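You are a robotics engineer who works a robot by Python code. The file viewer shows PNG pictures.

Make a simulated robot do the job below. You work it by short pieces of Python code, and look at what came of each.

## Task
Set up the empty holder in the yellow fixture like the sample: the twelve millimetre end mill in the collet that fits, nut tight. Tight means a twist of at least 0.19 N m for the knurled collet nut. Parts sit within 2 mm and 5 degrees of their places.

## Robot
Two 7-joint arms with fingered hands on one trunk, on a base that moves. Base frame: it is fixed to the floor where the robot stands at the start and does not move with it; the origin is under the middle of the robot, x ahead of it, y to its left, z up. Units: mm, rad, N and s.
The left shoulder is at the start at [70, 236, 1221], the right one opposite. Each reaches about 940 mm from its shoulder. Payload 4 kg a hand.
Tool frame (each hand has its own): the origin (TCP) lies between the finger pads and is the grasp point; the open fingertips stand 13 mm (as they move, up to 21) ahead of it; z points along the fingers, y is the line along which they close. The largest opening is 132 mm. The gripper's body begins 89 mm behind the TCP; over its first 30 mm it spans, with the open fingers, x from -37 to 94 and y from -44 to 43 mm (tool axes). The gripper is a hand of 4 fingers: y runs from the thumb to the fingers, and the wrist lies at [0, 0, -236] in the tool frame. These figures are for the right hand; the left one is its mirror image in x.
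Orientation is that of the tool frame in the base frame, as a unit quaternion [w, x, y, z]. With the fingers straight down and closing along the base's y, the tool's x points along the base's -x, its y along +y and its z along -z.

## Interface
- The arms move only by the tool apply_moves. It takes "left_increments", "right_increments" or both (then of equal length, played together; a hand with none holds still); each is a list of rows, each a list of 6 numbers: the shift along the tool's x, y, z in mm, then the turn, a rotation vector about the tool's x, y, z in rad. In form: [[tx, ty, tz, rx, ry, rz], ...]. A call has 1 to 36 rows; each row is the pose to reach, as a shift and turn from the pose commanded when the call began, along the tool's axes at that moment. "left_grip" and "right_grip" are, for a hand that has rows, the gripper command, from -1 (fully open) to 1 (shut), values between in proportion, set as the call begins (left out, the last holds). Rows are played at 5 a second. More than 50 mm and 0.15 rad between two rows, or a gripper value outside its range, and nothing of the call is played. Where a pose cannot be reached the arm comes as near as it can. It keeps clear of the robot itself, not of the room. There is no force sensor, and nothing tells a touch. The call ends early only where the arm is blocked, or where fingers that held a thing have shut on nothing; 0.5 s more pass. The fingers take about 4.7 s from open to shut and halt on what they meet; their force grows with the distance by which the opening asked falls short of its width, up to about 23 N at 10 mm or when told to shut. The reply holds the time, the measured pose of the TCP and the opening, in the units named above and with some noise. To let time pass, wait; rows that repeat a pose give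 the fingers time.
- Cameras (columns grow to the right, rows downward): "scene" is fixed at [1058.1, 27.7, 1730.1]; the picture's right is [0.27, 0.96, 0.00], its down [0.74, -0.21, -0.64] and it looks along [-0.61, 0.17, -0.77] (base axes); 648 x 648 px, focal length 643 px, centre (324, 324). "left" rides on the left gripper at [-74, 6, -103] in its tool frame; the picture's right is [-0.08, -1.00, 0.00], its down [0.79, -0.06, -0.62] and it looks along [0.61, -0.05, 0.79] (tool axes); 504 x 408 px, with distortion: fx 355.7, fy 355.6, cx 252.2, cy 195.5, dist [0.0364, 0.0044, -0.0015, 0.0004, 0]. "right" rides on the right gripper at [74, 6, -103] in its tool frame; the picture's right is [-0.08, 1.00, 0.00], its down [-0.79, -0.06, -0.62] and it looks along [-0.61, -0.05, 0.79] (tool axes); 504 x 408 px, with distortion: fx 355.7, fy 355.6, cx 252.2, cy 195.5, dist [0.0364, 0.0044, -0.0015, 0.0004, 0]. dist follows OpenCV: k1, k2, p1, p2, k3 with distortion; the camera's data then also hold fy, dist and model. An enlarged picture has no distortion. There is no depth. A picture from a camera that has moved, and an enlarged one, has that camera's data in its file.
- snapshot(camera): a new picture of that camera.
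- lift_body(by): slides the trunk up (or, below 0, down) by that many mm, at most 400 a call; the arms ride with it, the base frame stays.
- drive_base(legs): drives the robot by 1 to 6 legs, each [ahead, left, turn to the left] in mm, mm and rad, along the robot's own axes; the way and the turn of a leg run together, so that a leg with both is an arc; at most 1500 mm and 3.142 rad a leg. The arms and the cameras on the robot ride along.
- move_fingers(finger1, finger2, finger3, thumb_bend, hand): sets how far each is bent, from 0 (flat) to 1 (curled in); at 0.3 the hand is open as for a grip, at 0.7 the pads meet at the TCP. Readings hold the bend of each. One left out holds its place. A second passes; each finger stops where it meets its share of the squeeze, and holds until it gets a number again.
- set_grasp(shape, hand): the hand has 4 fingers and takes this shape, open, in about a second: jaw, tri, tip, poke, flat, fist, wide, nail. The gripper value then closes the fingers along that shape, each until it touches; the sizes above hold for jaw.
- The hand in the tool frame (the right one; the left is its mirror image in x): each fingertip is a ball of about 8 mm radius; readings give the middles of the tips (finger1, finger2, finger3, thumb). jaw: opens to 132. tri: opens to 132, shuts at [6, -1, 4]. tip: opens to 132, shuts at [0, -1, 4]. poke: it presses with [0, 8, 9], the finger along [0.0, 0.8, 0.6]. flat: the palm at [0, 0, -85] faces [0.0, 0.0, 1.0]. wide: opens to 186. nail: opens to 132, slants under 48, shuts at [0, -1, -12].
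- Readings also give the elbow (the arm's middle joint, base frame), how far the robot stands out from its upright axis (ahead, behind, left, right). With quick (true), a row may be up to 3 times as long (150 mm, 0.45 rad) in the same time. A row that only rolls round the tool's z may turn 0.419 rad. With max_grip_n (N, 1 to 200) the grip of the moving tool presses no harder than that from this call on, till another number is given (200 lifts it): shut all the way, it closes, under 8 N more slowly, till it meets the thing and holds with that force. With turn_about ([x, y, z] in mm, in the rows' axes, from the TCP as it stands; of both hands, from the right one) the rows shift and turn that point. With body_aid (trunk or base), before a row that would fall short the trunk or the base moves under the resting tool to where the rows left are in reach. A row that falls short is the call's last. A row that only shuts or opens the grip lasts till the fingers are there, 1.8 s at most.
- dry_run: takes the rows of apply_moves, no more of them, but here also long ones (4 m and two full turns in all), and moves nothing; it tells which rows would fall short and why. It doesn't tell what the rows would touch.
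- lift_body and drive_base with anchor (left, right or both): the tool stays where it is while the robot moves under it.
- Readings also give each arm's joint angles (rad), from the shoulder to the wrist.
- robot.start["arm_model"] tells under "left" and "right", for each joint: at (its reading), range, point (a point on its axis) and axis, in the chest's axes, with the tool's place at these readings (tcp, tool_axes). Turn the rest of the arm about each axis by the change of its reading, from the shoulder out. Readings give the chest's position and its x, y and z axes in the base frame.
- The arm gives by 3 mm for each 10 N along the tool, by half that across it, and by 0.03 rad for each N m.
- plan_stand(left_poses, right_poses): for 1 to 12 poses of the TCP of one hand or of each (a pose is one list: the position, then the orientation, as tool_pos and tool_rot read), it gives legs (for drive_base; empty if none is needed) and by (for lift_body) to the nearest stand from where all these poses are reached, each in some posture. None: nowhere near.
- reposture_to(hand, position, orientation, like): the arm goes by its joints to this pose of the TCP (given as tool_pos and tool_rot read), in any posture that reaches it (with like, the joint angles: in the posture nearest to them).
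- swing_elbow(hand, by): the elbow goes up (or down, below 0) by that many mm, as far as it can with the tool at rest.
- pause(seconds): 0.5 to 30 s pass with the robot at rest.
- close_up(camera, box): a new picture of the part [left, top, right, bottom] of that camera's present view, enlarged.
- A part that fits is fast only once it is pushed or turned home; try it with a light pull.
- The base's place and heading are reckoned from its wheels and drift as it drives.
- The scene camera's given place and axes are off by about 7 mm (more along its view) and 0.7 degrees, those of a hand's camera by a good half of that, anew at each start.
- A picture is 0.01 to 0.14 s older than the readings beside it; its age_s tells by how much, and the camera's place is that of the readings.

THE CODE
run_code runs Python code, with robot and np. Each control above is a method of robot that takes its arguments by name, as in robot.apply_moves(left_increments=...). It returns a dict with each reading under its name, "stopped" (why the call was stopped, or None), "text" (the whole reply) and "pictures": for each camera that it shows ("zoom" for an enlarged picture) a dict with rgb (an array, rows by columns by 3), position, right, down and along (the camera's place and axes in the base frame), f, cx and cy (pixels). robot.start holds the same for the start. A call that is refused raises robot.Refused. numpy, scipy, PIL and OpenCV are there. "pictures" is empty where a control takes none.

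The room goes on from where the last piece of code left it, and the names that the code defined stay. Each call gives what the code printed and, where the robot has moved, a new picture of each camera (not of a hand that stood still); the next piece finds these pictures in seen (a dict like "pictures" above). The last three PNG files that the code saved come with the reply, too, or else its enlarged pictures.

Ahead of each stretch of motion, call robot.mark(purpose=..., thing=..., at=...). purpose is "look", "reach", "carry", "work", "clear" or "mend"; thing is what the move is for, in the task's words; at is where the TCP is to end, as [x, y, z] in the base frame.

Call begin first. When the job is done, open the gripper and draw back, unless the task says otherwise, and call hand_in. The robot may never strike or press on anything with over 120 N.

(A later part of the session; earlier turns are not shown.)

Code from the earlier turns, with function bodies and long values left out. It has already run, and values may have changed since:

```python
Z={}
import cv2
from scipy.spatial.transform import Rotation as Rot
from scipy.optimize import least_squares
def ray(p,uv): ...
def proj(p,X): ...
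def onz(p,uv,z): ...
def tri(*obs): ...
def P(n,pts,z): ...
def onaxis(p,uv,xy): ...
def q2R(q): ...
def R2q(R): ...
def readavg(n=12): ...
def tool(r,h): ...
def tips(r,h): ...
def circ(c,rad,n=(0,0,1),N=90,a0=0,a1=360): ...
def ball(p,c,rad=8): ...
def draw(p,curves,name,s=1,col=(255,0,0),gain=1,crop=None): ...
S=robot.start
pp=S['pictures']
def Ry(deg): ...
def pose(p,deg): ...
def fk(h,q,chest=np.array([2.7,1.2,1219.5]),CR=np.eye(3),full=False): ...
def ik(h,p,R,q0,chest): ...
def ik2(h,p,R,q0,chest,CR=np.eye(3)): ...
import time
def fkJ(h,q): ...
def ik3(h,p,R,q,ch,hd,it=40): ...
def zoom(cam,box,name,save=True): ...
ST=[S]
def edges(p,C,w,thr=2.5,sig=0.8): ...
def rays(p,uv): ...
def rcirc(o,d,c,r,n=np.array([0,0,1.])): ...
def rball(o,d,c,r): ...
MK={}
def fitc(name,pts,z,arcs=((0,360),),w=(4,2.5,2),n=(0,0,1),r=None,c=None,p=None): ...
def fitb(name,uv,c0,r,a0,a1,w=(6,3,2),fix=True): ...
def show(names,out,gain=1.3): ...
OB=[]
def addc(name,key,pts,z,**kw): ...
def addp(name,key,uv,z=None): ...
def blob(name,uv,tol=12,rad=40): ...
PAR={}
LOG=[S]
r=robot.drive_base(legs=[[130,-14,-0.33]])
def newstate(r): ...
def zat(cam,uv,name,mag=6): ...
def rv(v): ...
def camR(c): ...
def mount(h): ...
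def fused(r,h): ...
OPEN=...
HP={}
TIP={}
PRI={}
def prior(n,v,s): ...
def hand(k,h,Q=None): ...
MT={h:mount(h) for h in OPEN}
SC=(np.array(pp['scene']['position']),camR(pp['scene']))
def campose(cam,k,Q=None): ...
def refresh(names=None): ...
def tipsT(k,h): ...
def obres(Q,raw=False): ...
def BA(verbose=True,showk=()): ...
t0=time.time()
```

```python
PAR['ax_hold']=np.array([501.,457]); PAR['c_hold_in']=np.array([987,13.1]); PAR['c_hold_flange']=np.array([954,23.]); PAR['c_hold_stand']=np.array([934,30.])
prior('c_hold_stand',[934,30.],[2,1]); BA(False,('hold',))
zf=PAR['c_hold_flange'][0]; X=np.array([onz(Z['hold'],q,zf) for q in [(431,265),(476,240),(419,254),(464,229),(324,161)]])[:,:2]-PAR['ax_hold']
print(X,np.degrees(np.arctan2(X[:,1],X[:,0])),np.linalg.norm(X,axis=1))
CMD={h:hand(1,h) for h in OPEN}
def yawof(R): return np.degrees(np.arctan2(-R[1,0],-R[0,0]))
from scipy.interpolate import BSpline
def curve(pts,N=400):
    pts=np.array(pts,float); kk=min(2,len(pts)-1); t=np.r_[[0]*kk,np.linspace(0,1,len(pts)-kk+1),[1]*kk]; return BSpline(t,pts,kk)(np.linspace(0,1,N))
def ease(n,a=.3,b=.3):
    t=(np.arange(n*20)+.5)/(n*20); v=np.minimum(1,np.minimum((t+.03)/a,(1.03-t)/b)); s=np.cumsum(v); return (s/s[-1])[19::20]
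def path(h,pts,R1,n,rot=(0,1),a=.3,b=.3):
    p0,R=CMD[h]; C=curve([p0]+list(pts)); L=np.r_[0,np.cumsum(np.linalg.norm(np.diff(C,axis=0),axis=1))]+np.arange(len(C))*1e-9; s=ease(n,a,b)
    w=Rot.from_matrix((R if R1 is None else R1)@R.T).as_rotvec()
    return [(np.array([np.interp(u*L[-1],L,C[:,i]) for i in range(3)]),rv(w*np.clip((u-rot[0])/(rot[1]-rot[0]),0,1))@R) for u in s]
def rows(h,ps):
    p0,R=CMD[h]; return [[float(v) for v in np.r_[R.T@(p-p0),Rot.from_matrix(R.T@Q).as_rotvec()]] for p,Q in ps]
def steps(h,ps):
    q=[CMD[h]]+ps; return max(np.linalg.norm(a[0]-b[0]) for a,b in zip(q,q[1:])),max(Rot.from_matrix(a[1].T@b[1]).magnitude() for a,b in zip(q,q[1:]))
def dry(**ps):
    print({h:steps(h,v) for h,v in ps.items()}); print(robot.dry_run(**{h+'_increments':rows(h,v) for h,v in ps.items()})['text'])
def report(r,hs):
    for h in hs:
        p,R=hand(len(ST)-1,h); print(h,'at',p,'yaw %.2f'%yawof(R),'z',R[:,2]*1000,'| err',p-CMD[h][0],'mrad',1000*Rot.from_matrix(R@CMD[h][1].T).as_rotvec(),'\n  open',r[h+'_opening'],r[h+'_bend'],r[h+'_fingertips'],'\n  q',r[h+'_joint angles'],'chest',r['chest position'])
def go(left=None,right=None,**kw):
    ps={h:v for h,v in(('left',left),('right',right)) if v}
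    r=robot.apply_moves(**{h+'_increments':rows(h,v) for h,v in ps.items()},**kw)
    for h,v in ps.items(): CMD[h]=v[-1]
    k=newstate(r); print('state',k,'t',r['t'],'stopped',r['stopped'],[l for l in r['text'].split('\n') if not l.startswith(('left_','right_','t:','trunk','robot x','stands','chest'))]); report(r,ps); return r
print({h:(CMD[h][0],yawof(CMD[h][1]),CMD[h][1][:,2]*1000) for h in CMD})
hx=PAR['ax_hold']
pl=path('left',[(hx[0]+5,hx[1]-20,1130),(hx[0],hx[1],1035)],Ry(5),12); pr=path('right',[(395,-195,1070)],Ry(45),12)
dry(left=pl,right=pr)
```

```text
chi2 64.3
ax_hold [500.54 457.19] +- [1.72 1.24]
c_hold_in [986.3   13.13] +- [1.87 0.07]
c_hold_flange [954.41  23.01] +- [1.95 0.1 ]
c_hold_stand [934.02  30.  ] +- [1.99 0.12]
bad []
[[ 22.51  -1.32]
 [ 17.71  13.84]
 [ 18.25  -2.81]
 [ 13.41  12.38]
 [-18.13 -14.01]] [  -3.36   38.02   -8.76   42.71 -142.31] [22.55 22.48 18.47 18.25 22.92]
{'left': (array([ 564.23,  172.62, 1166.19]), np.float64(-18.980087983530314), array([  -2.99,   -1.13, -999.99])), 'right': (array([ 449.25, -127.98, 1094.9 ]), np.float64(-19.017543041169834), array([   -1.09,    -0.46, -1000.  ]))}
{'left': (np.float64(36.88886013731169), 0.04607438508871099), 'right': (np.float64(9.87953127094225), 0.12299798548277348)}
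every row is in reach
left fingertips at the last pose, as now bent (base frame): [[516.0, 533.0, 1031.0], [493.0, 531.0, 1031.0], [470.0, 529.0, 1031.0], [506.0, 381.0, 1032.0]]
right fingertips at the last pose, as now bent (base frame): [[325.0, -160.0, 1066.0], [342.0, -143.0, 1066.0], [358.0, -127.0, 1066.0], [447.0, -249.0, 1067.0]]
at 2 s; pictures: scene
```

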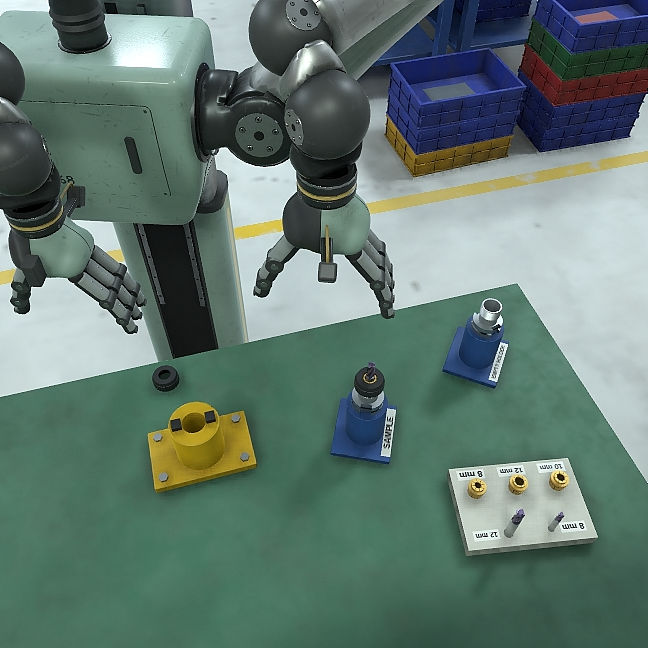

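```python
pl=path('left',[(hx[0]+5,hx[1]-20,1130),(hx[0],hx[1],1030)],Ry(0),12); pr=path('right',[(410,-175,1095)],Ry(45),12)
robot.mark(purpose='reach',thing='empty holder',at=[float(hx[0]),float(hx[1]),987])
r=go(pl,pr,left_grip=0.05)
```

```text
state 2 t 5.6 stopped None ["left joints allow a turn about the tool's z of: [0.175, -5.76]", "right joints allow a turn about the tool's z of: [2.094, -4.014]"]
left at [ 500.92  457.09 1031.41] yaw -0.25 z [  -4.12   -2.38 -999.99] | err [ 0.38 -0.1   1.41] mrad [-2.39  4.11 -4.42] 
  open 63.4 [0.51, 0.51, 0.51, 0.51] [[-22.2, 39.1, 5.1], [-0.1, 38.6, 4.6], [22.7, 39.4, 4.9], [-0.5, -42.0, 3.5]] 
  q [0.702, 2.412, -0.935, 2.155, -1.182, 0.48, -2.768] chest [129.4, -34.0, 1221.3]
right at [ 409.79 -175.45 1096.08] yaw 44.73 z [    1.01     2.48 -1000.  ] | err [-0.21 -0.45  1.08] mrad [ 2.48 -1.01 -4.73] 
  open 132.0 [0.3, 0.3, 0.3, 0.3] [[22.7, 74.6, 4.7], [-0.4, 73.0, 4.8], [-23.1, 73.7, 4.9], [-0.9, -74.6, 4.1]] 
  q [2.407, 0.382, -1.693, 2.328, -1.124, 0.682, 0.946] chest [129.4, -34.0, 1221.3]
at 6 s; pictures: scene, right, left
```

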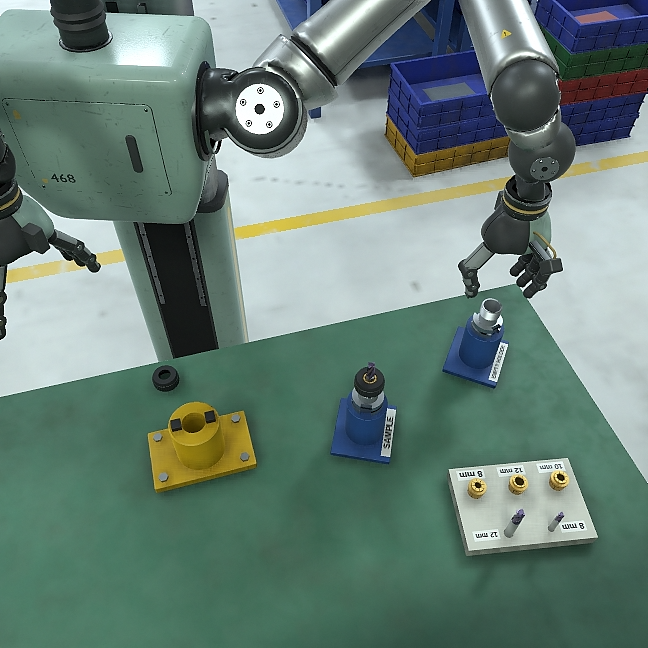

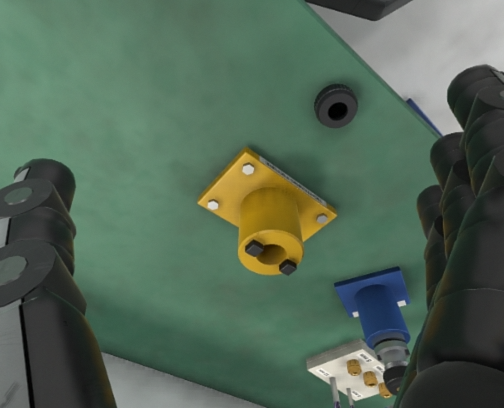

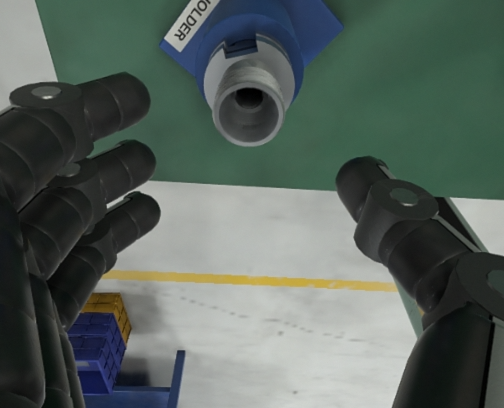

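```python
def view(cam,k=None):
    k=len(ST)-1 if k is None else k; p=dict(pp['scene'] if cam=='scene' else ST[k]['pictures'][cam]); o,R=campose(cam,k); p['position']=o; p['right'],p['down'],p['along']=R.T; return p
def look(cam,X,name,mag=6):
    zat(cam,proj(view(cam),np.array(X,float))[0],name,mag); refresh([name]); MK.pop(name,None); return Z[name]
def C(key): z,r=PAR['c_%s_%s'%key]; return np.r_[PAR['ax_'+key[0]],z],r
def autoc(name,key,**kw):
    c,r=C(key); return addc(name,key,None,c[2],c=c,r=r,**kw)
def autob(name,h,i,a0,a1,w=(5,3,2)):
    k=Z[name]['k']; p,R=hand(k,h); c=p+R@tipsT(k,h)[i]; OB.append((name,'ball',(h,i),fitb(name,proj(Z[name],c)[0],c,PAR['rb'][int(i==3)],a0,a1,w)))
def autobolts(name,ids,tol=45):
    for i in ids: addp(name,'bolt%d'%i,blob(name,proj(Z[name],PAR['p_bolt%d'%i])[0],tol))
look('left',np.r_[hx,965],'L2h',2.5); look('right',(558,-16,890),'R2f',3); look('right',C(('nut','hole'))[0],'R2n'); look('scene',np.r_[hx,1010],'S2l')
autoc('L2h',('hold','in'),w=(10,4,2)); autoc('L2h',('hold','flange'),w=(10,4,2),arcs=((-95,-5),(42,95))); autoc('L2h',('hold','stand'),w=(8,4,2),arcs=((-100,100),))
autobolts('R2f',(0,1,3),30); autoc('R2f',('fix','bore'),arcs=((-20,50),(130,200))); autoc('R2n',('nut','hole')); autoc('R2n',('nut','top'))
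autob('S2l','left',3,-20,110); autob('S2l','left',0,90,200)
show(['L2h','S2l'],'o1');show(['R2f','R2n'],'o2')
PRI.pop('c_hold_stand'); BA(False,('hold','fix','nut','scene','left','right'))
```

```text
L2h c [501.68 457.57] z 986.3 r 13.70 n 28 / 31 rms 0.15
L2h c [503.01 456.69] z 954.4 r 22.99 n 28 / 28 rms 0.03
L2h c [502.44 456.86] z 934.0 r 29.81 n 22 / 27 rms 0.13
R2f [187.37  42.24] [181.37  41.6 ] 725
R2f [409.55 191.97] [404.21 191.21] 508
R2f [ 81.41 149.91] [ 75.59 149.16] 558
R2f c [560.12 -18.28] z 938.7 r 16.76 n 27 / 28 rms 0.08
R2n c [415.51 -55.6 ] z 870.8 r 9.90 n 72 / 72 rms 0.03
R2n c [414.61 -54.7 ] z 870.7 r 18.60 n 14 / 16 rms 0.11
S2l ball [-0.31 -1.72  9.38] 26 rms 0.12
S2l ball [-0.14 -2.19  8.01] 30 rms 0.12
chi2 372.2
ax_fix [559.18 -16.68] +- [0.34 0.31]
c_fix_bore [938.61  16.76] +- [0.45 0.04]
ax_nut [414.45 -54.11] +- [0.4  0.35]
c_nut_hole [870.59   9.89] +- [0.49 0.03]
c_nut_top [870.65  18.58] +- [0.49 0.04]
ax_hold [502.56 456.84] +- [0.51 0.42]
c_hold_in [988.05  13.39] +- [0.57 0.05]
c_hold_flange [955.94  23.12] +- [0.6  0.06]
c_hold_stand [935.28  29.75] +- [0.61 0.07]
scene [ 1.13  3.63 -0.29  7.43 -3.29  3.24] +- [1.04 1.08 1.11 0.94 1.48 1.01]
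left [  3.58  -2.6    3.78  -6.71  -0.1  -12.2 ] +- [0.3  0.29 0.28 1.33 1.82 1.32]
right [-0.27  0.74 -1.4  -3.9  -9.6  -1.62] +- [0.27 0.27 0.27 1.3  1.6  1.08]
h_0_left [-0.44  0.26  0.81 -0.37  0.   -0.46] +- [0.41 0.37 0.37 1.11 1.2  1.14]
h_0_right [ 0.43 -0.25 -0.45 -0.19 -0.07 -0.51] +- [0.41 0.37 0.29 0.95 1.03 1.08]
h_1_left [ 0.68 -0.05  0.44 -2.16  0.26  0.24] +- [0.34 0.33 0.34 1.03 1.1  1.05]
h_1_right [ 0.01 -0.59 -0.04 -0.53  0.25 -1.04] +- [0.32 0.31 0.31 0.99 1.04 0.98]
h_2_left [-0.23 -0.25 -0.15  1.66  0.21  0.14] +- [0.4  0.38 0.4  1.08 1.15 1.19]
h_2_right [-0.44  0.88 -0.61  0.71 -0.01  1.5 ] +- [0.35 0.35 0.31 1.07 1.04 0.97]
bad [('hold', ('hold', 'in'), 26.7), ('hold', ('hold', 'flange'), 5.2), ('hold', ('hold', 'stand'), 10.7), ('L1n', ('nut', 'top'), 5.9), ('L2h', ('hold', 'in'), 53.9), ('L2h', ('hold', 'flange'), 46.4), ('L2h', ('hold', 'stand'), 9.4), ('R2n', ('nut', 'hole'), 36.0), ('R2n', ('nut', 'top'), 52.4), ('S2l', ('left', 3), 7.6), ('S2l', ('left', 0), 22.9)]
at 6 s; pictures: o1.png, o2.png
```

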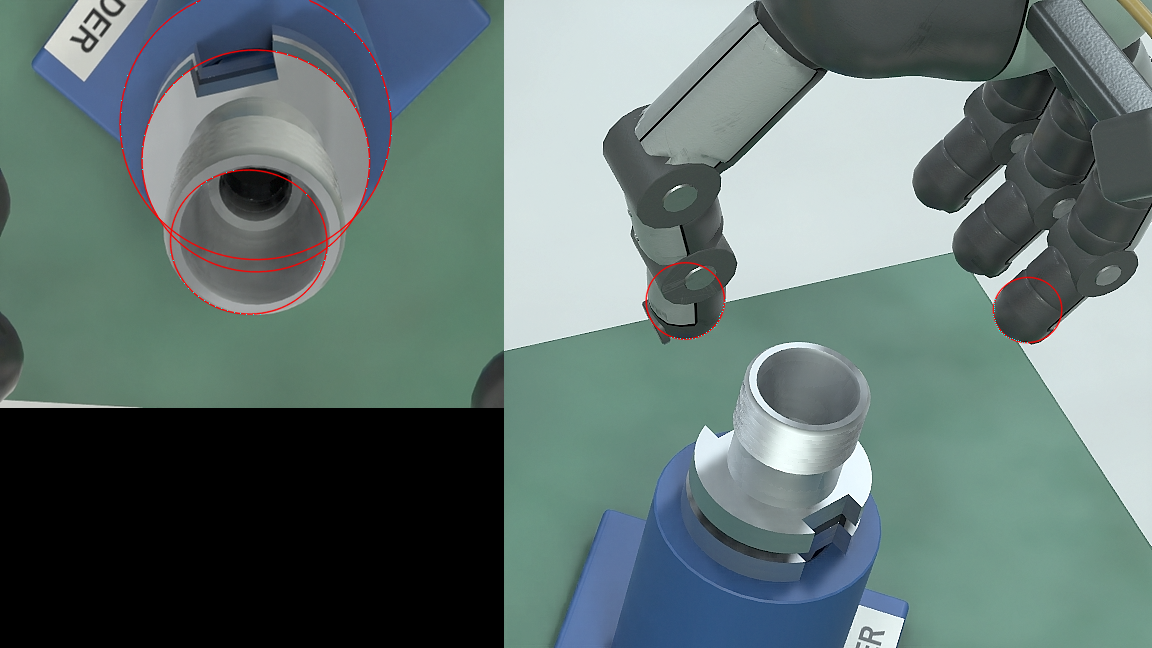

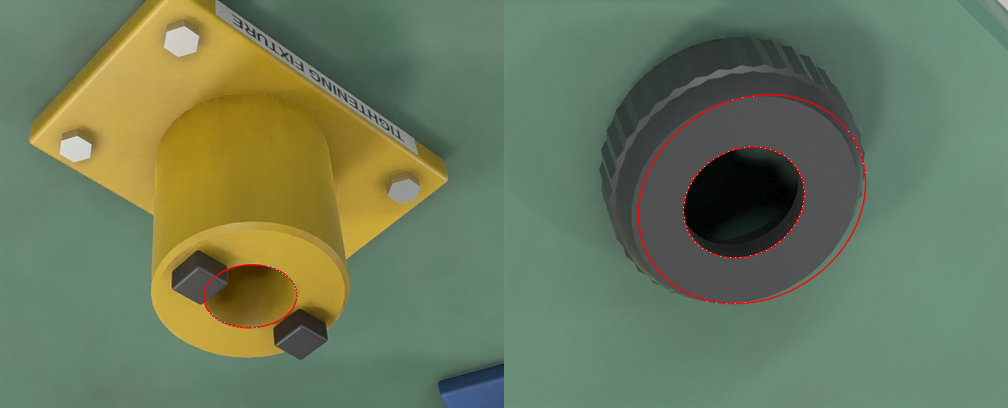

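```python
MK.pop('L2h');MK.pop('R2n')
addc('L2h',('hold','in'),[(179,240),(255,169),(329,240),(255,305),(203,190),(305,287)],987,w=(2,1.5))
addc('R2n',('nut','top'),[(128,215),(262,95),(356,185),(220,303),(170,132),(318,265)],871,w=(3,2))
addc('L2h',('hold','stand'),[(118,120),(392,120),(130,180),(380,180),(135,60),(375,60)],935,arcs=((-110,-50),(50,110)),w=(3,2))
for i in(1,2): autob('S2l','left',i,100,200,(8,4,2))
zoom('left',[20,50,250,236],'L2f',False); zoom('left',[300,140,426,242],'L2t',False); refresh()
for i in range(3): autob('L2f','left',i,-70,50,(10,4,2))
autob('L2t','left',3,150,260,(16,5,2))
BA(False,('hold','fix','nut','scene','left','right'))
show(['L2h','R2n'],'o1');show(['L2f','L2t','S2l'],'o2')
```

```text
L2h c [503.23 456.31] z 987 r 12.89 n 58 / 58 rms 0.09
R2n c [414.82 -54.59] z 871 r 18.43 n 63 / 65 rms 0.05
L2h c [502.98 456.82] z 935 r 29.62 n 20 / 22 rms 0.09
S2l ball [ 1.35 -1.3   8.01] 30 rms 0.10
S2l ball [ 0.69 -1.39  8.01] 30 rms 0.09
L2f ball [-0.13 -0.09  8.01] 29 rms 0.09
L2f ball [-0.64 -0.51  8.01] 27 rms 0.13
L2f ball [ 0.09 -0.2   8.01] 30 rms 0.09
L2t ball [-0.29 -0.41  9.38] 29 rms 0.06
chi2 103.9
ax_fix [559.67 -17.14] +- [0.34 0.31]
c_fix_bore [938.7   16.76] +- [0.45 0.04]
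ax_nut [415.12 -54.73] +- [0.4  0.34]
c_nut_hole [870.54   9.89] +- [0.49 0.03]
c_nut_top [870.5   18.47] +- [0.49 0.04]
ax_hold [502.49 456.51] +- [0.49 0.41]
c_hold_in [986.35  13.07] +- [0.54 0.05]
c_hold_flange [954.44  23.05] +- [0.57 0.06]
c_hold_stand [933.89  29.94] +- [0.58 0.06]
scene [ 0.04  5.32  0.3   5.05 -5.05  3.72] +- [1.04 1.07 1.1  0.93 1.47 1.  ]
left [  4.04  -2.08   3.32  -2.73  -3.4  -12.5 ] +- [0.28 0.26 0.27 1.26 1.8  1.3 ]
right [-0.28  0.89 -1.54 -2.81 -9.34 -0.71] +- [0.27 0.27 0.27 1.29 1.6  1.07]
h_0_left [-0.29  0.09  0.43 -0.66  0.07 -0.56] +- [0.41 0.36 0.37 1.11 1.2  1.14]
h_0_right [ 0.29 -0.09 -0.52 -0.35  0.32 -0.05] +- [0.41 0.36 0.29 0.95 1.03 1.08]
h_1_left [ 0.51  0.02 -0.26 -0.31 -0.71 -0.04] +- [0.34 0.33 0.34 1.02 1.09 1.04]
h_1_right [ 0.35 -0.67  0.06 -1.05 -0.51 -1.44] +- [0.32 0.31 0.31 1.   1.04 0.98]
h_2_left [-0.36  0.1   0.35 -0.98  0.4   0.12] +- [0.4  0.38 0.4  1.06 1.14 1.18]
h_2_right [-0.51  0.53 -0.07  0.51  0.51  1.01] +- [0.35 0.35 0.31 1.07 1.04 0.97]
bad []
at 6 s; pictures: o1.png, o2.png
```

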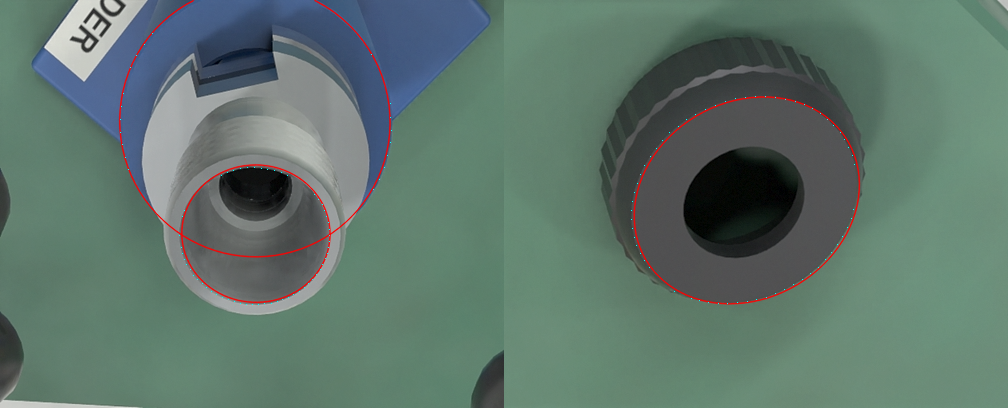

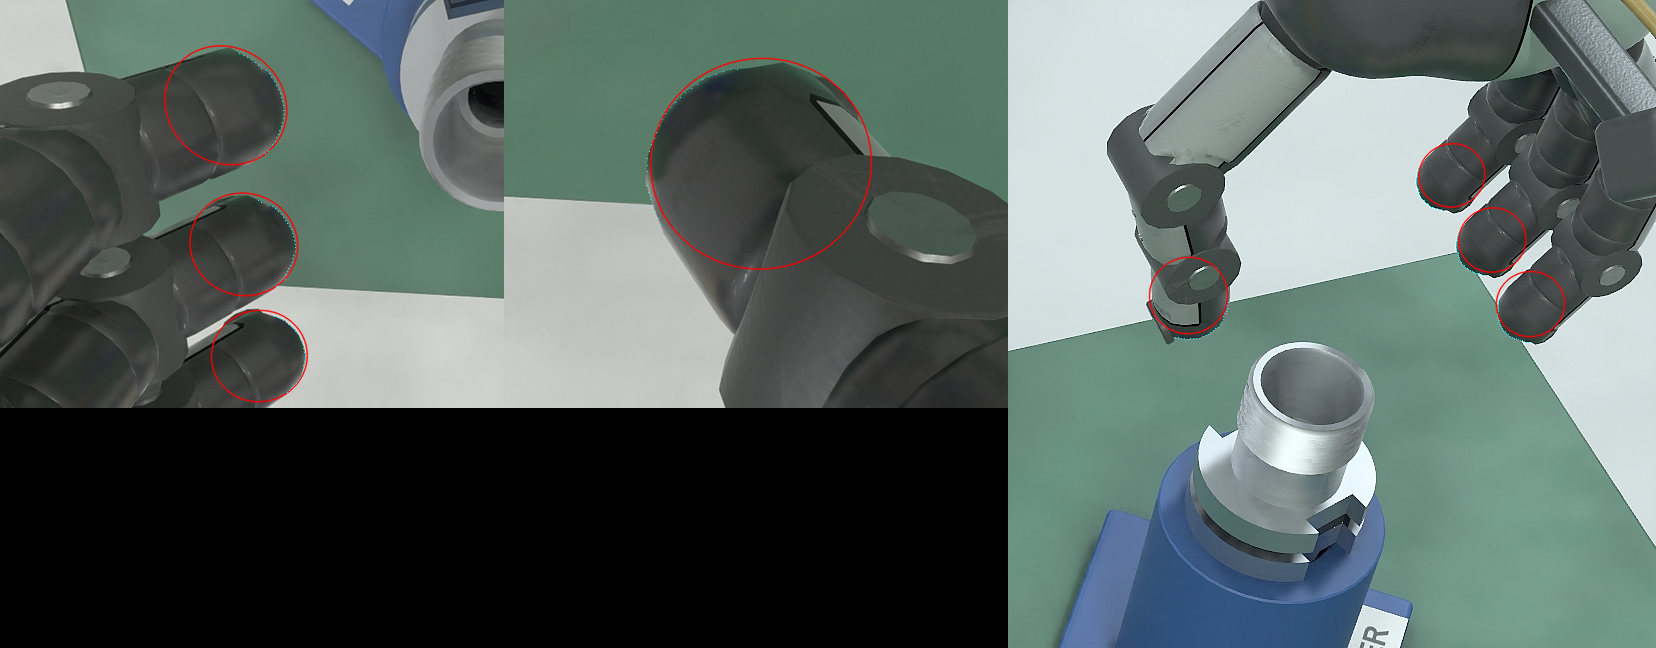

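```python
hx=PAR['ax_hold'].copy()
zf=PAR['c_hold_flange'][0]; X=np.array([onz(Z['L2h'],q,zf) for q in [(197,97),(279,78)]]); print('slot dir',np.degrees(np.arctan2(*(X[0]-X[1])[1::-1]))-90)
Rc=rv([0.002,-0.003,0.004])
r=go(path('left',[(hx[0],hx[1]+.1,979)],Rc@Ry(0),5),left_grip=0.33)
look('left',np.r_[hx,975],'L3h',2); c,_=autoc('L3h',('hold','in'),w=(4,2)); p,R=hand(3,'left'); print('in tool',R.T@(c-p)); show(['L3h'],'o1')
```

```text
slot dir 17.543097200423304
state 3 t 7.1 stopped None ["left joints allow a turn about the tool's z of: [0.349, -5.76]"]
left at [501.82 457.61 980.29] yaw 0.32 z [   3.35    1.26 -999.99] | err [-0.67  0.99  1.29] mrad [-0.75 -0.36  1.62] 
  open 42.2 [0.57, 0.57, 0.57, 0.57] [[-22.6, 31.0, 6.0], [-0.3, 29.4, 6.4], [23.0, 28.7, 5.3], [-0.5, -31.1, 3.2]] 
  q [0.719, 2.34, -1.061, 2.176, -1.1, 0.347, -2.731] chest [129.4, -33.7, 1221.3]
L3h c [502.25 456.93] z 986.3 r 13.01 n 72 / 72 rms 0.05
in tool [-0.44 -0.67 -6.06]
at 7 s; pictures: scene, left, o1.png
```

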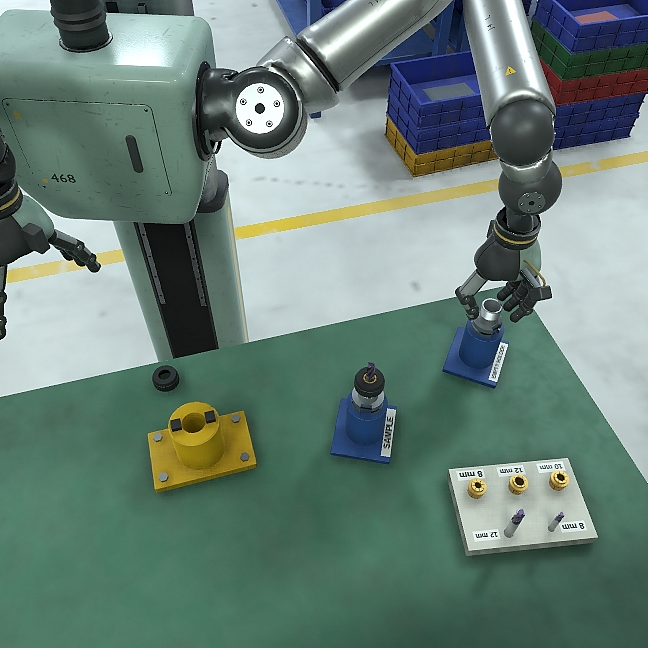

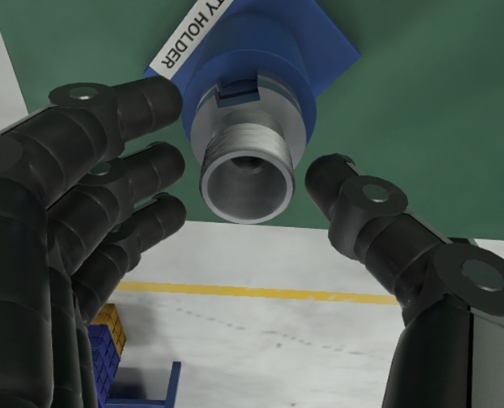

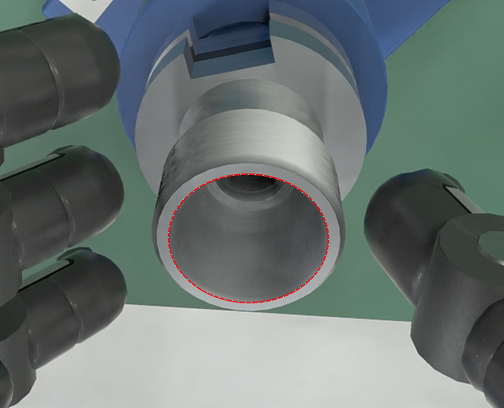

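```python
autoc('L3h',('hold','flange'),w=(4,2),arcs=((-85,-5),(42,85)))
r=go([CMD['left']],left_grip=1)
look('left',np.r_[hx,975],'L4h',2); look('scene',np.r_[hx,975],'S4h'); show(['L4h','S4h'],'o1')
```

```text
L3h c [502.2 456.9] z 954.4 r 22.88 n 24 / 24 rms 0.04
state 4 t 9.6 stopped None ["left joints allow a turn about the tool's z of: [0.349, -5.76]"]
left at [501.31 456.96 980.52] yaw 0.31 z [   4.4     1.92 -999.99] | err [-1.18  0.35  1.52] mrad [-0.1  -1.41  1.34] 
  open 16.3 [0.75, 0.59, 0.76, 0.63] [[-23.3, -3.6, -0.2], [-0.1, 25.0, 6.9], [23.0, -3.3, 0.2], [-0.2, -17.0, 0.6]] 
  q [0.719, 2.34, -1.059, 2.176, -1.1, 0.346, -2.73] chest [129.3, -34.1, 1221.3]
at 10 s; pictures: scene, left, o1.png
```

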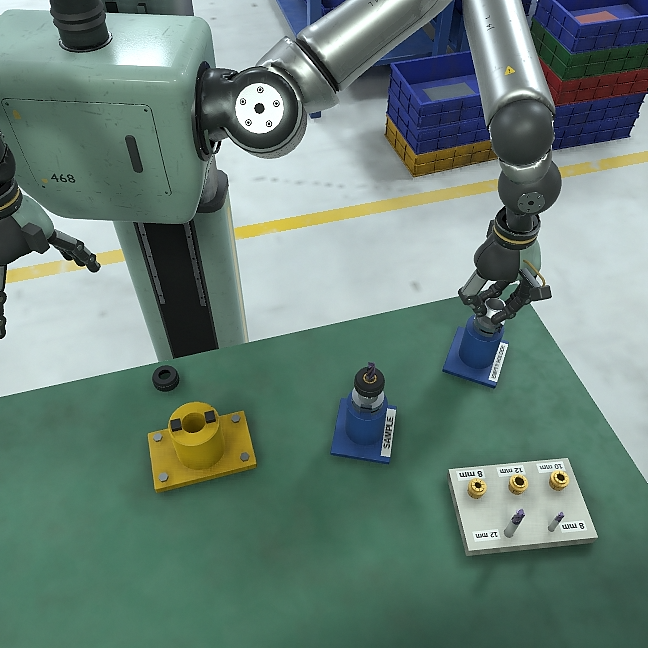

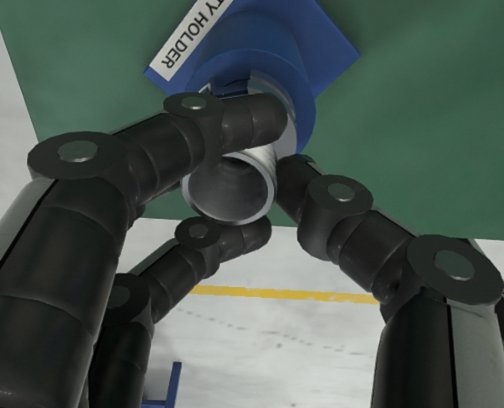

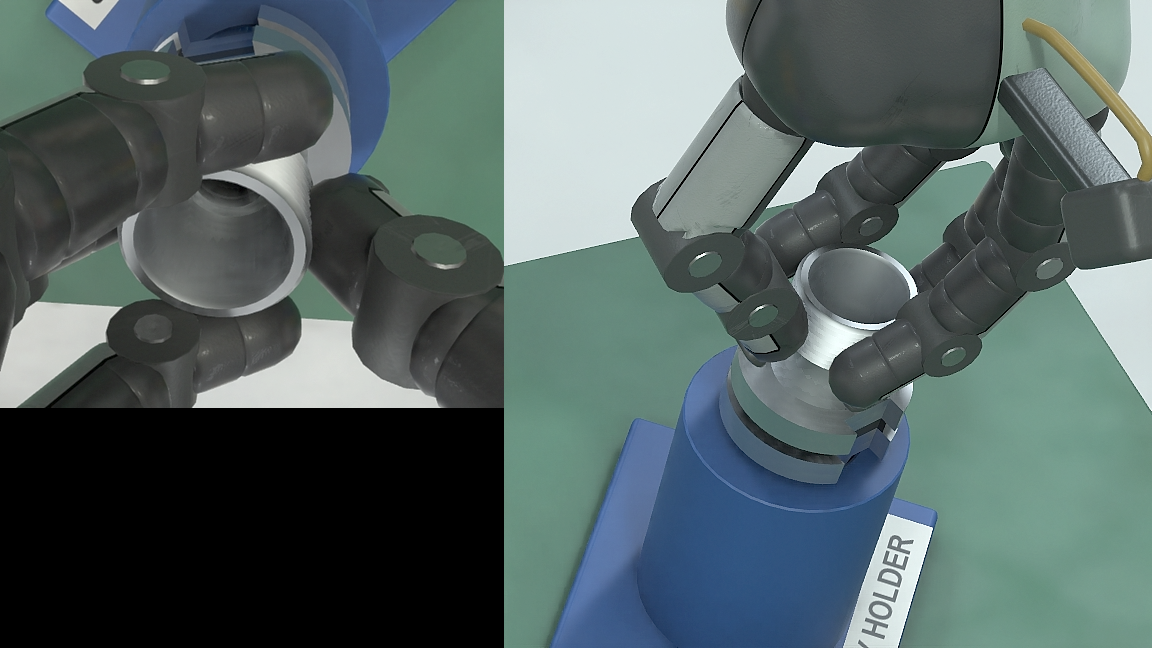

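```python
def silh(p,c,n,s0,r0,s1,r1,side,N=12):
    out=[]
    for u in np.linspace(0,1,N):
        a=c+n*(s0+u*(s1-s0)); r=r0+u*(r1-r0); k=(r1-r0)/(s1-s0); v=p['position']-a; h=v@n; w=v-h*n; D=np.linalg.norm(w); w/=D
        ct=np.clip((r+k*h)/D,-1,1); out.append(a+r*(ct*w+side*np.sqrt(1-ct*ct)*np.cross(n,w)))
    return np.array(out)
def feat(f,c,n):
    if f[1]=='c': return circ(c+n*f[2],f[3],n,max(5,int((f[5]-f[4])/5)),f[4],f[5])
    return silh(Z[f[0]],c,n,*f[2:])
def fitaxis(F,c,n=(0,0,1),w=(5,3,2),tiltw=.5):
    x=np.r_[c,np.array(n[:2])/n[2]]; un=lambda x:(x[:3],np.r_[x[3:],1]/np.linalg.norm(np.r_[x[3:],1])); x0=x.copy()
    for ww in w:
        E=[edges(Z[f[0]],feat(f,*un(x)),ww) for f in F]
        def res(x):
            c,n=un(x); out=[(x[3:]-x0[3:])*tiltw,(x[:3]-x0[:3])*.005]
            for f,e in zip(F,E):
                if not len(e): continue
                p=Z[f[0]]; d=rays(p,e)
                if f[1]=='c': out.append(rcirc(p['position'],d,c+n*f[2],f[3],n))
                else: L=silh(p,c,n,*f[2:],N=2)-p['position']; m=np.cross(L[0],L[1]); out.append(d@m/np.linalg.norm(m)*np.linalg.norm(L[0]))
            return np.concatenate(out)
        s=least_squares(res,x,loss='cauchy',f_scale=.15,x_scale=[1,1,1,.03,.03]); x=s.x
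    c,n=un(x)
    for f in F: MK[f[0]]=[]
    for i,f in enumerate(F): MK[f[0]].append((feat(f,c,n),E[i] if w else []))
    if w: print('axis at',c,'tilt deg',np.degrees(n[:2]),'med res %.2f'%np.median(np.abs(s.fun)),'inl %.2f'%(np.abs(s.fun)<.25).mean())
    return c,n
_,c1,_=fitc('L4h',[(135,240),(225,178),(294,245),(220,305),(160,290),(275,200)],987,w=(2,),arcs=((70,360),))
_,c2,_=fitc('S4h',[(303,283),(350,247),(406,290),(362,323)],987,w=(2,))
c0,e=tri((Z['L4h'],proj(Z['L4h'],c1)[0]),(Z['S4h'],proj(Z['S4h'],c2)[0])); print(c0,e)
c,n=fitaxis([('L4h','c',0,13.05,70,360),('S4h','c',0,13.05,0,360),('S4h','c',-31.9,23,-120,-5),('L4h','c',-31.9,23,-85,-5)],c0,(0,.03,1))
show(['L4h','S4h'],'o1')
```

```text
L4h c [501.66 462.44] z 987 r 13.03 n 17 / 20 rms 0.07
S4h c [501.26 463.05] z 987 r 12.86 n 42 / 55 rms 0.17
[502.2  462.42 988.  ] [0.16, 0.16]
axis at [501.96 462.5  987.66] tilt deg [1.15 4.12] med res 0.12 inl 0.86
at 10 s; pictures: o1.png
```

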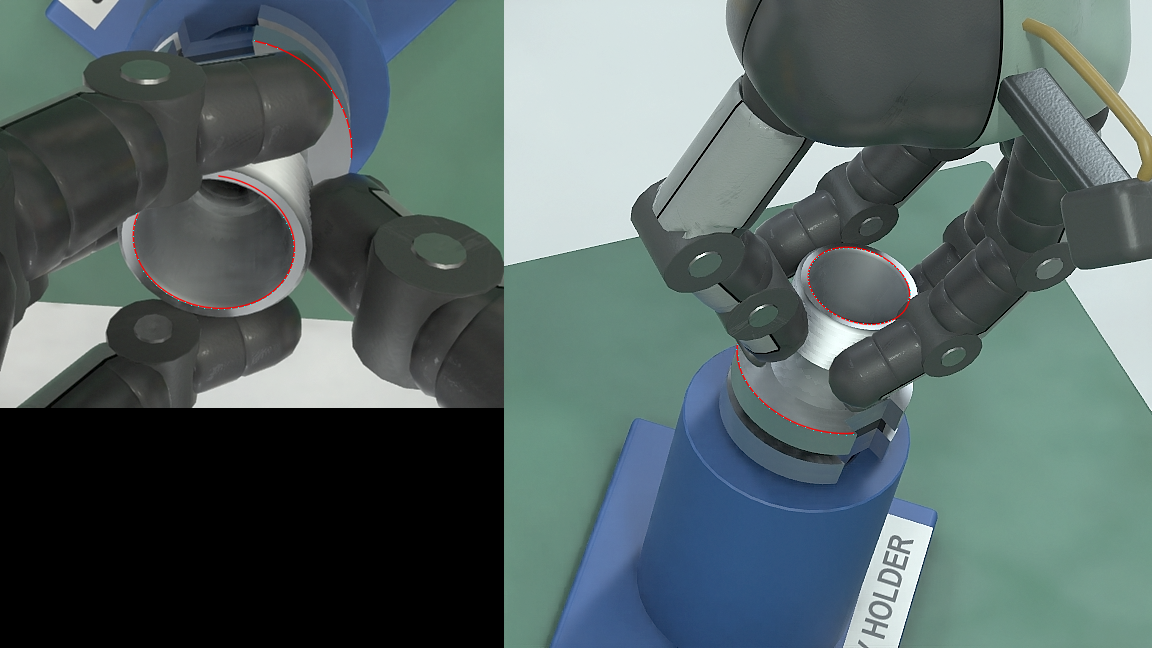

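```python
def align(a,b):
    v=np.cross(a,b); s=np.linalg.norm(v); return rv(v/(s+1e-12)*np.arctan2(s,a@b))
def target(h,c,n,X,dyaw=0,frac=1):
    "commanded pose that takes the held point c (axis n, as now measured) to X, upright, turned by dyaw"
    G=rv([0,0,np.radians(dyaw)])@rv(frac*Rot.from_matrix(align(n,np.array([0,0,1.]))).as_rotvec()); p,R=CMD[h]; return np.array(X)+G@(p-c),G@R
p1,R1=target('left',c,n,np.r_[hx,1005]); p2,R2=target('left',c,n,np.r_[hx,1078])
robot.mark(purpose='carry',thing='empty holder',at=[560,-17,985])
r=go(path('left',[p1,p1+[0,0,20],p2],R2,8,rot=(0,.25),a=.45))
look('left',np.r_[hx,1060],'L5h',2); look('scene',np.r_[hx,1010],'S5h'); show(['L5h','S5h'],'o1')
```

```text
state 5 t 11.7 stopped None ["left joints allow a turn about the tool's z of: [0.175, -5.76]"]
left at [ 502.01  451.45 1069.68] yaw 0.19 z [  18.35   72.82 -997.18] | err [-1.18  0.19  0.73] mrad [-1.07  4.8   0.17] 
  open 12.8 [0.75, 0.59, 0.77, 0.64] [[-22.7, -2.7, 2.3], [-0.2, 25.6, 6.9], [22.5, -5.7, -1.1], [-0.7, -15.5, 2.2]] 
  q [0.689, 2.471, -0.803, 2.201, -1.244, 0.501, -2.716] chest [129.2, -34.2, 1220.6]
at 12 s; pictures: scene, left, o1.png
```

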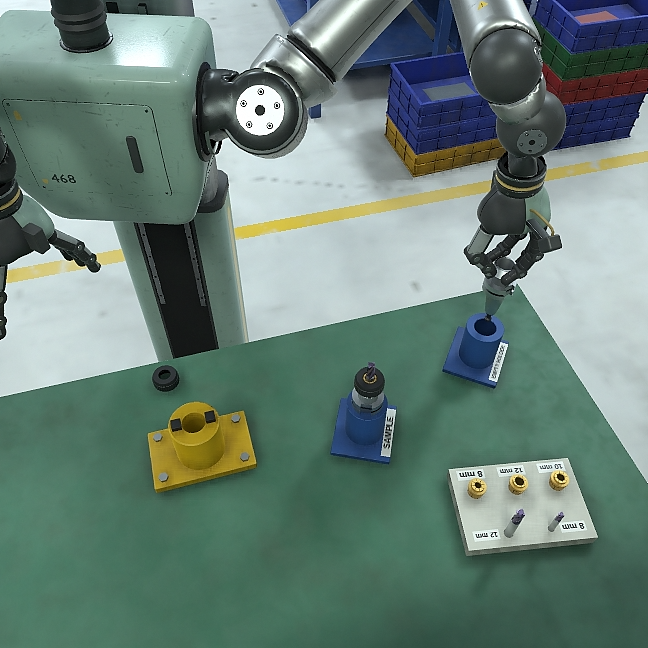

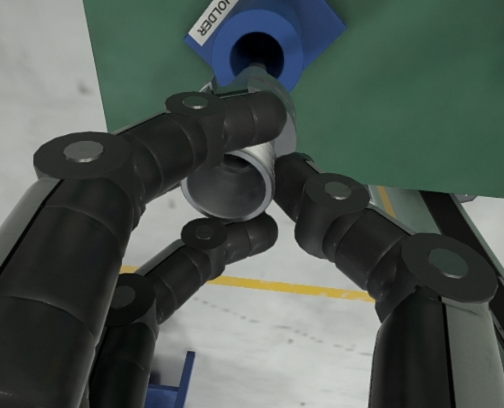

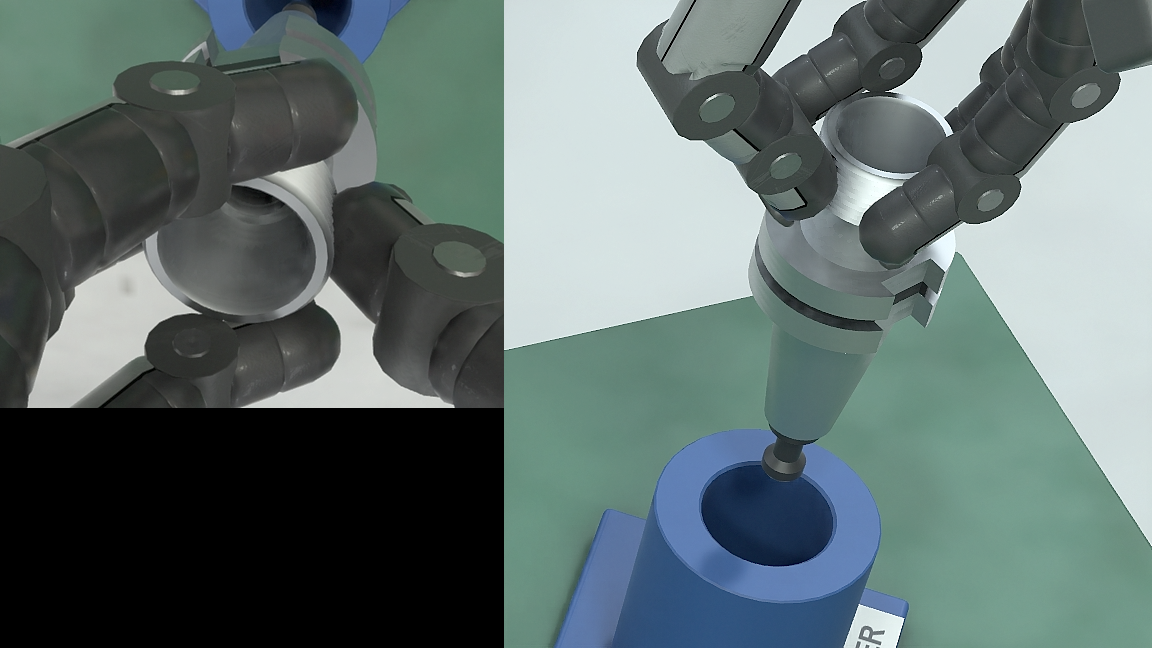

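```python
_,c1,_=fitc('L5h',[(159,245),(250,187),(315,250),(245,314),(185,297),(297,210)],1077,w=(2,),arcs=((80,360),))
_,c2,_=fitc('S5h',[(329,133),(378,97),(441,135),(385,174)],1077,w=(2,),arcs=((90,330),))
c0,e=tri((Z['L5h'],proj(Z['L5h'],c1)[0]),(Z['S5h'],proj(Z['S5h'],c2)[0])); print(c0,e)
F=[('L5h','c',0,13.05,80,360),('S5h','c',0,13.05,90,330),('S5h','c',-31.9,23,-120,-5),('L5h','c',-31.9,23,-85,-5)]+[('S5h','s',-75,12.8,-101,9.0,s) for s in(1,-1)]
c,n=fitaxis(F,c0,(0,.03,1),w=(7,4,2))
show(['L5h','S5h'],'o1')
fx=PAR['ax_fix'].copy(); b=PAR['p_bolt1']-PAR['p_bolt0']+PAR['p_bolt2']-PAR['p_bolt3']; kd=np.degrees(np.arctan2(b[1],b[0])); print('keys',kd)
p2,R2=target('left',c,n,np.r_[fx,1088],kd-17.4)
pl=path('left',[(490,400,1082),(485,200,1088),(530,20,1090),p2],R2,19)
print(p2,R2[:,2],yawof(R2),'least gap to the sample axis',min(np.linalg.norm(q[0][:2]-PAR['ax_samp']) for q in pl)); dry(left=pl)
```

```text
L5h c [503.01 457.02] z 1077 r 12.76 n 53 / 56 rms 0.07
S5h c [502.37 457.34] z 1077 r 12.82 n 35 / 41 rms 0.08
[ 503.13  456.94 1077.55] [0.23, 0.23]
axis at [ 502.93  457.17 1077.37] tilt deg [-0.16  0.71] med res 0.10 inl 0.90
keys 90.92764108189489
[ 565.3   -18.56 1079.5 ] [-0.08  0.04 -1.  ] 73.68652563697924 least gap to the sample axis 99.18073892956441
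{'left': (np.float64(33.92579857751467), 0.08922664766416612)}
left hand would fall short: row 7, 8, 9, 10, 11, 12, 13, 14, 15, 16, 17, 18, 19 (row 7: joint 4, 5 at its end (1 is at the shoulder); short by 21.0 mm and 0.052 rad; another posture of the arm reaches the last pose; with body_aid the robot looks for a place from which the rows are in reach)
left fingertips at the last pose, as now bent (base frame): [[573.0, 2.0, 1079.0], [539.0, -11.0, 1076.0], [564.0, -43.0, 1080.0], [579.0, -23.0, 1077.0]]
at 12 s; pictures: scene, o1.png
```

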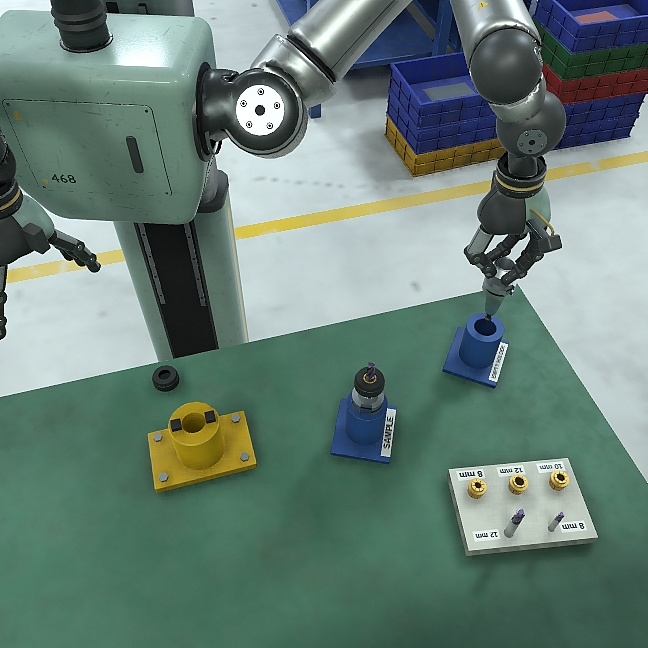

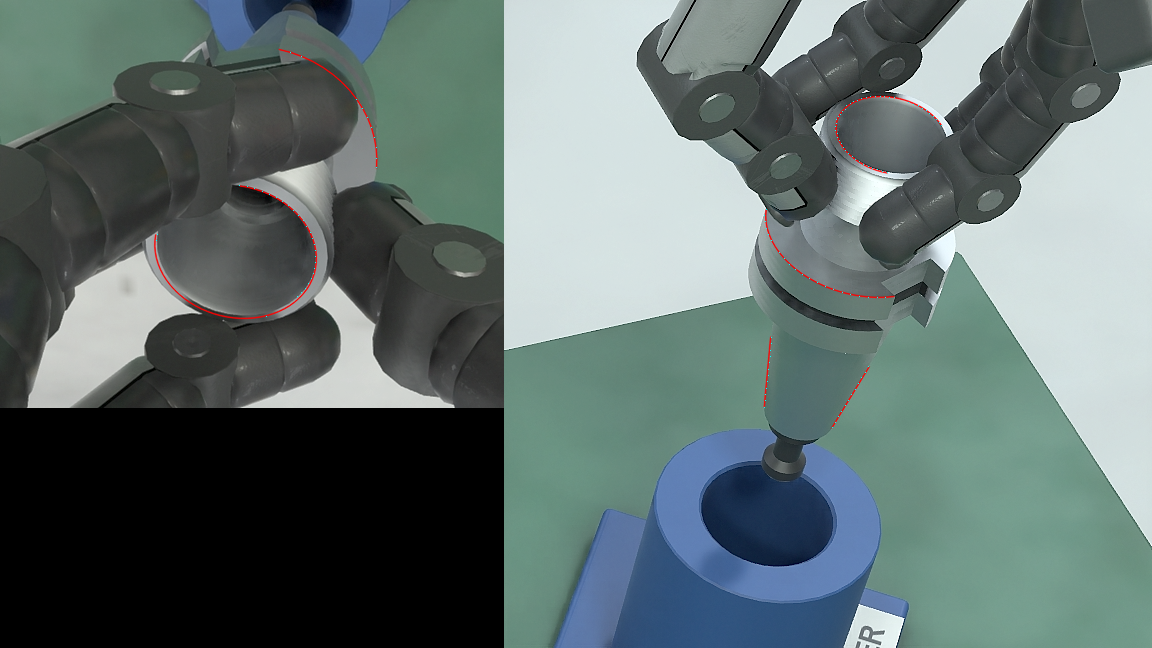

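```python
pl=path('left',[(640,400,1090),(700,230,1090),(650,60,1088),p2],R2,21)
print('least gap to the sample axis',min(np.linalg.norm(q[0][:2]-PAR['ax_samp']) for q in pl)); dry(left=pl+[(p2-[0,0,d],R2) for d in(30,60,100)])
q=np.array(ST[-1]['left_joint angles'])
for P_,R_ in pl[2::3]+[(p2-[0,0,100],R2)]:
    q,e,m,el=ik3('left',P_,R_,q,np.array([129.3,-34,1221]),-0.332); print(P_,q,round(e,1),round(m,2))
```

```text
least gap to the sample axis 98.48371007715568
{'left': (np.float64(40.0), 0.08072894314811918)}
every row is in reach
left fingertips at the last pose, as now bent (base frame): [[574.0, 2.0, 979.0], [539.0, -11.0, 976.0], [564.0, -43.0, 980.0], [580.0, -23.0, 977.0]]
[ 537.99  436.89 1074.22] [ 0.56  2.41 -0.69  2.14 -1.23  0.51 -2.56] 0.0 0.16
[ 615.22  389.98 1084.98] [ 0.22  2.35 -0.38  2.   -1.19  0.58 -2.22] 0.0 0.21
[ 675.58  297.56 1089.99] [-0.14  2.36  0.02  1.9  -1.2   0.65 -1.78] 0.0 0.2
[ 683.89  186.21 1089.43] [-0.38  2.41  0.39  1.91 -1.24  0.68 -1.29] 0.0 0.15
[ 647.03   80.73 1087.13] [-0.55  2.47  0.72  1.99 -1.26  0.69 -0.75] 0.0 0.09
[ 592.21    8.17 1082.16] [-0.68  2.53  0.98  2.08 -1.26  0.69 -0.27] 0.0 0.04
[ 565.3   -18.56 1079.5 ] [-0.73  2.56  1.09  2.13 -1.26  0.68 -0.06] 0.0 0.01
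[565.3  -18.56 979.5 ] [-0.95  2.56  1.05  2.18 -1.17  0.42 -0.  ] 0.0 0.01
at 12 s; pictures: scene
```

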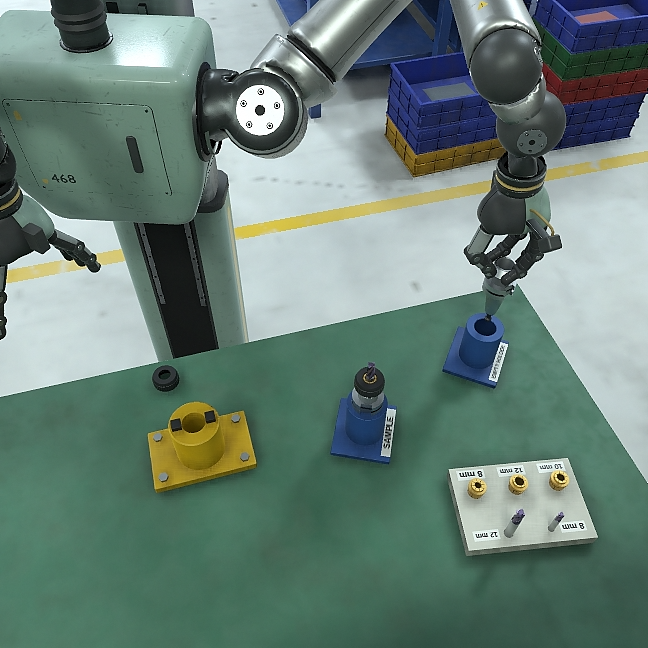

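```python
r=go(pl)
look('left',np.r_[fx,1070],'L6h',2); look('scene',np.r_[fx,1010],'S6h',5); look('right',np.r_[fx,1010],'R6h',2.2); show(['L6h','S6h','R6h'],'o1')
```

```text
state 6 t 16.3 stopped None ["left joints allow a turn about the tool's z of: [2.793, -2.967]"]
left at [ 564.42  -19.06 1081.  ] yaw 73.50 z [ -70.77   46.58 -996.4 ] | err [-0.88 -0.5   1.5 ] mrad [ 2.34 -5.99 -3.33] 
  open 11.4 [0.74, 0.6, 0.77, 0.64] [[-22.8, -1.3, 3.0], [-0.2, 24.9, 5.8], [22.6, -7.5, -1.2], [0.3, -16.7, 2.7]] 
  q [-0.703, 2.56, 1.087, 2.143, -1.25, 0.689, -0.051] chest [130.3, -36.0, 1220.9]
at 16 s; pictures: scene, left, o1.png
```

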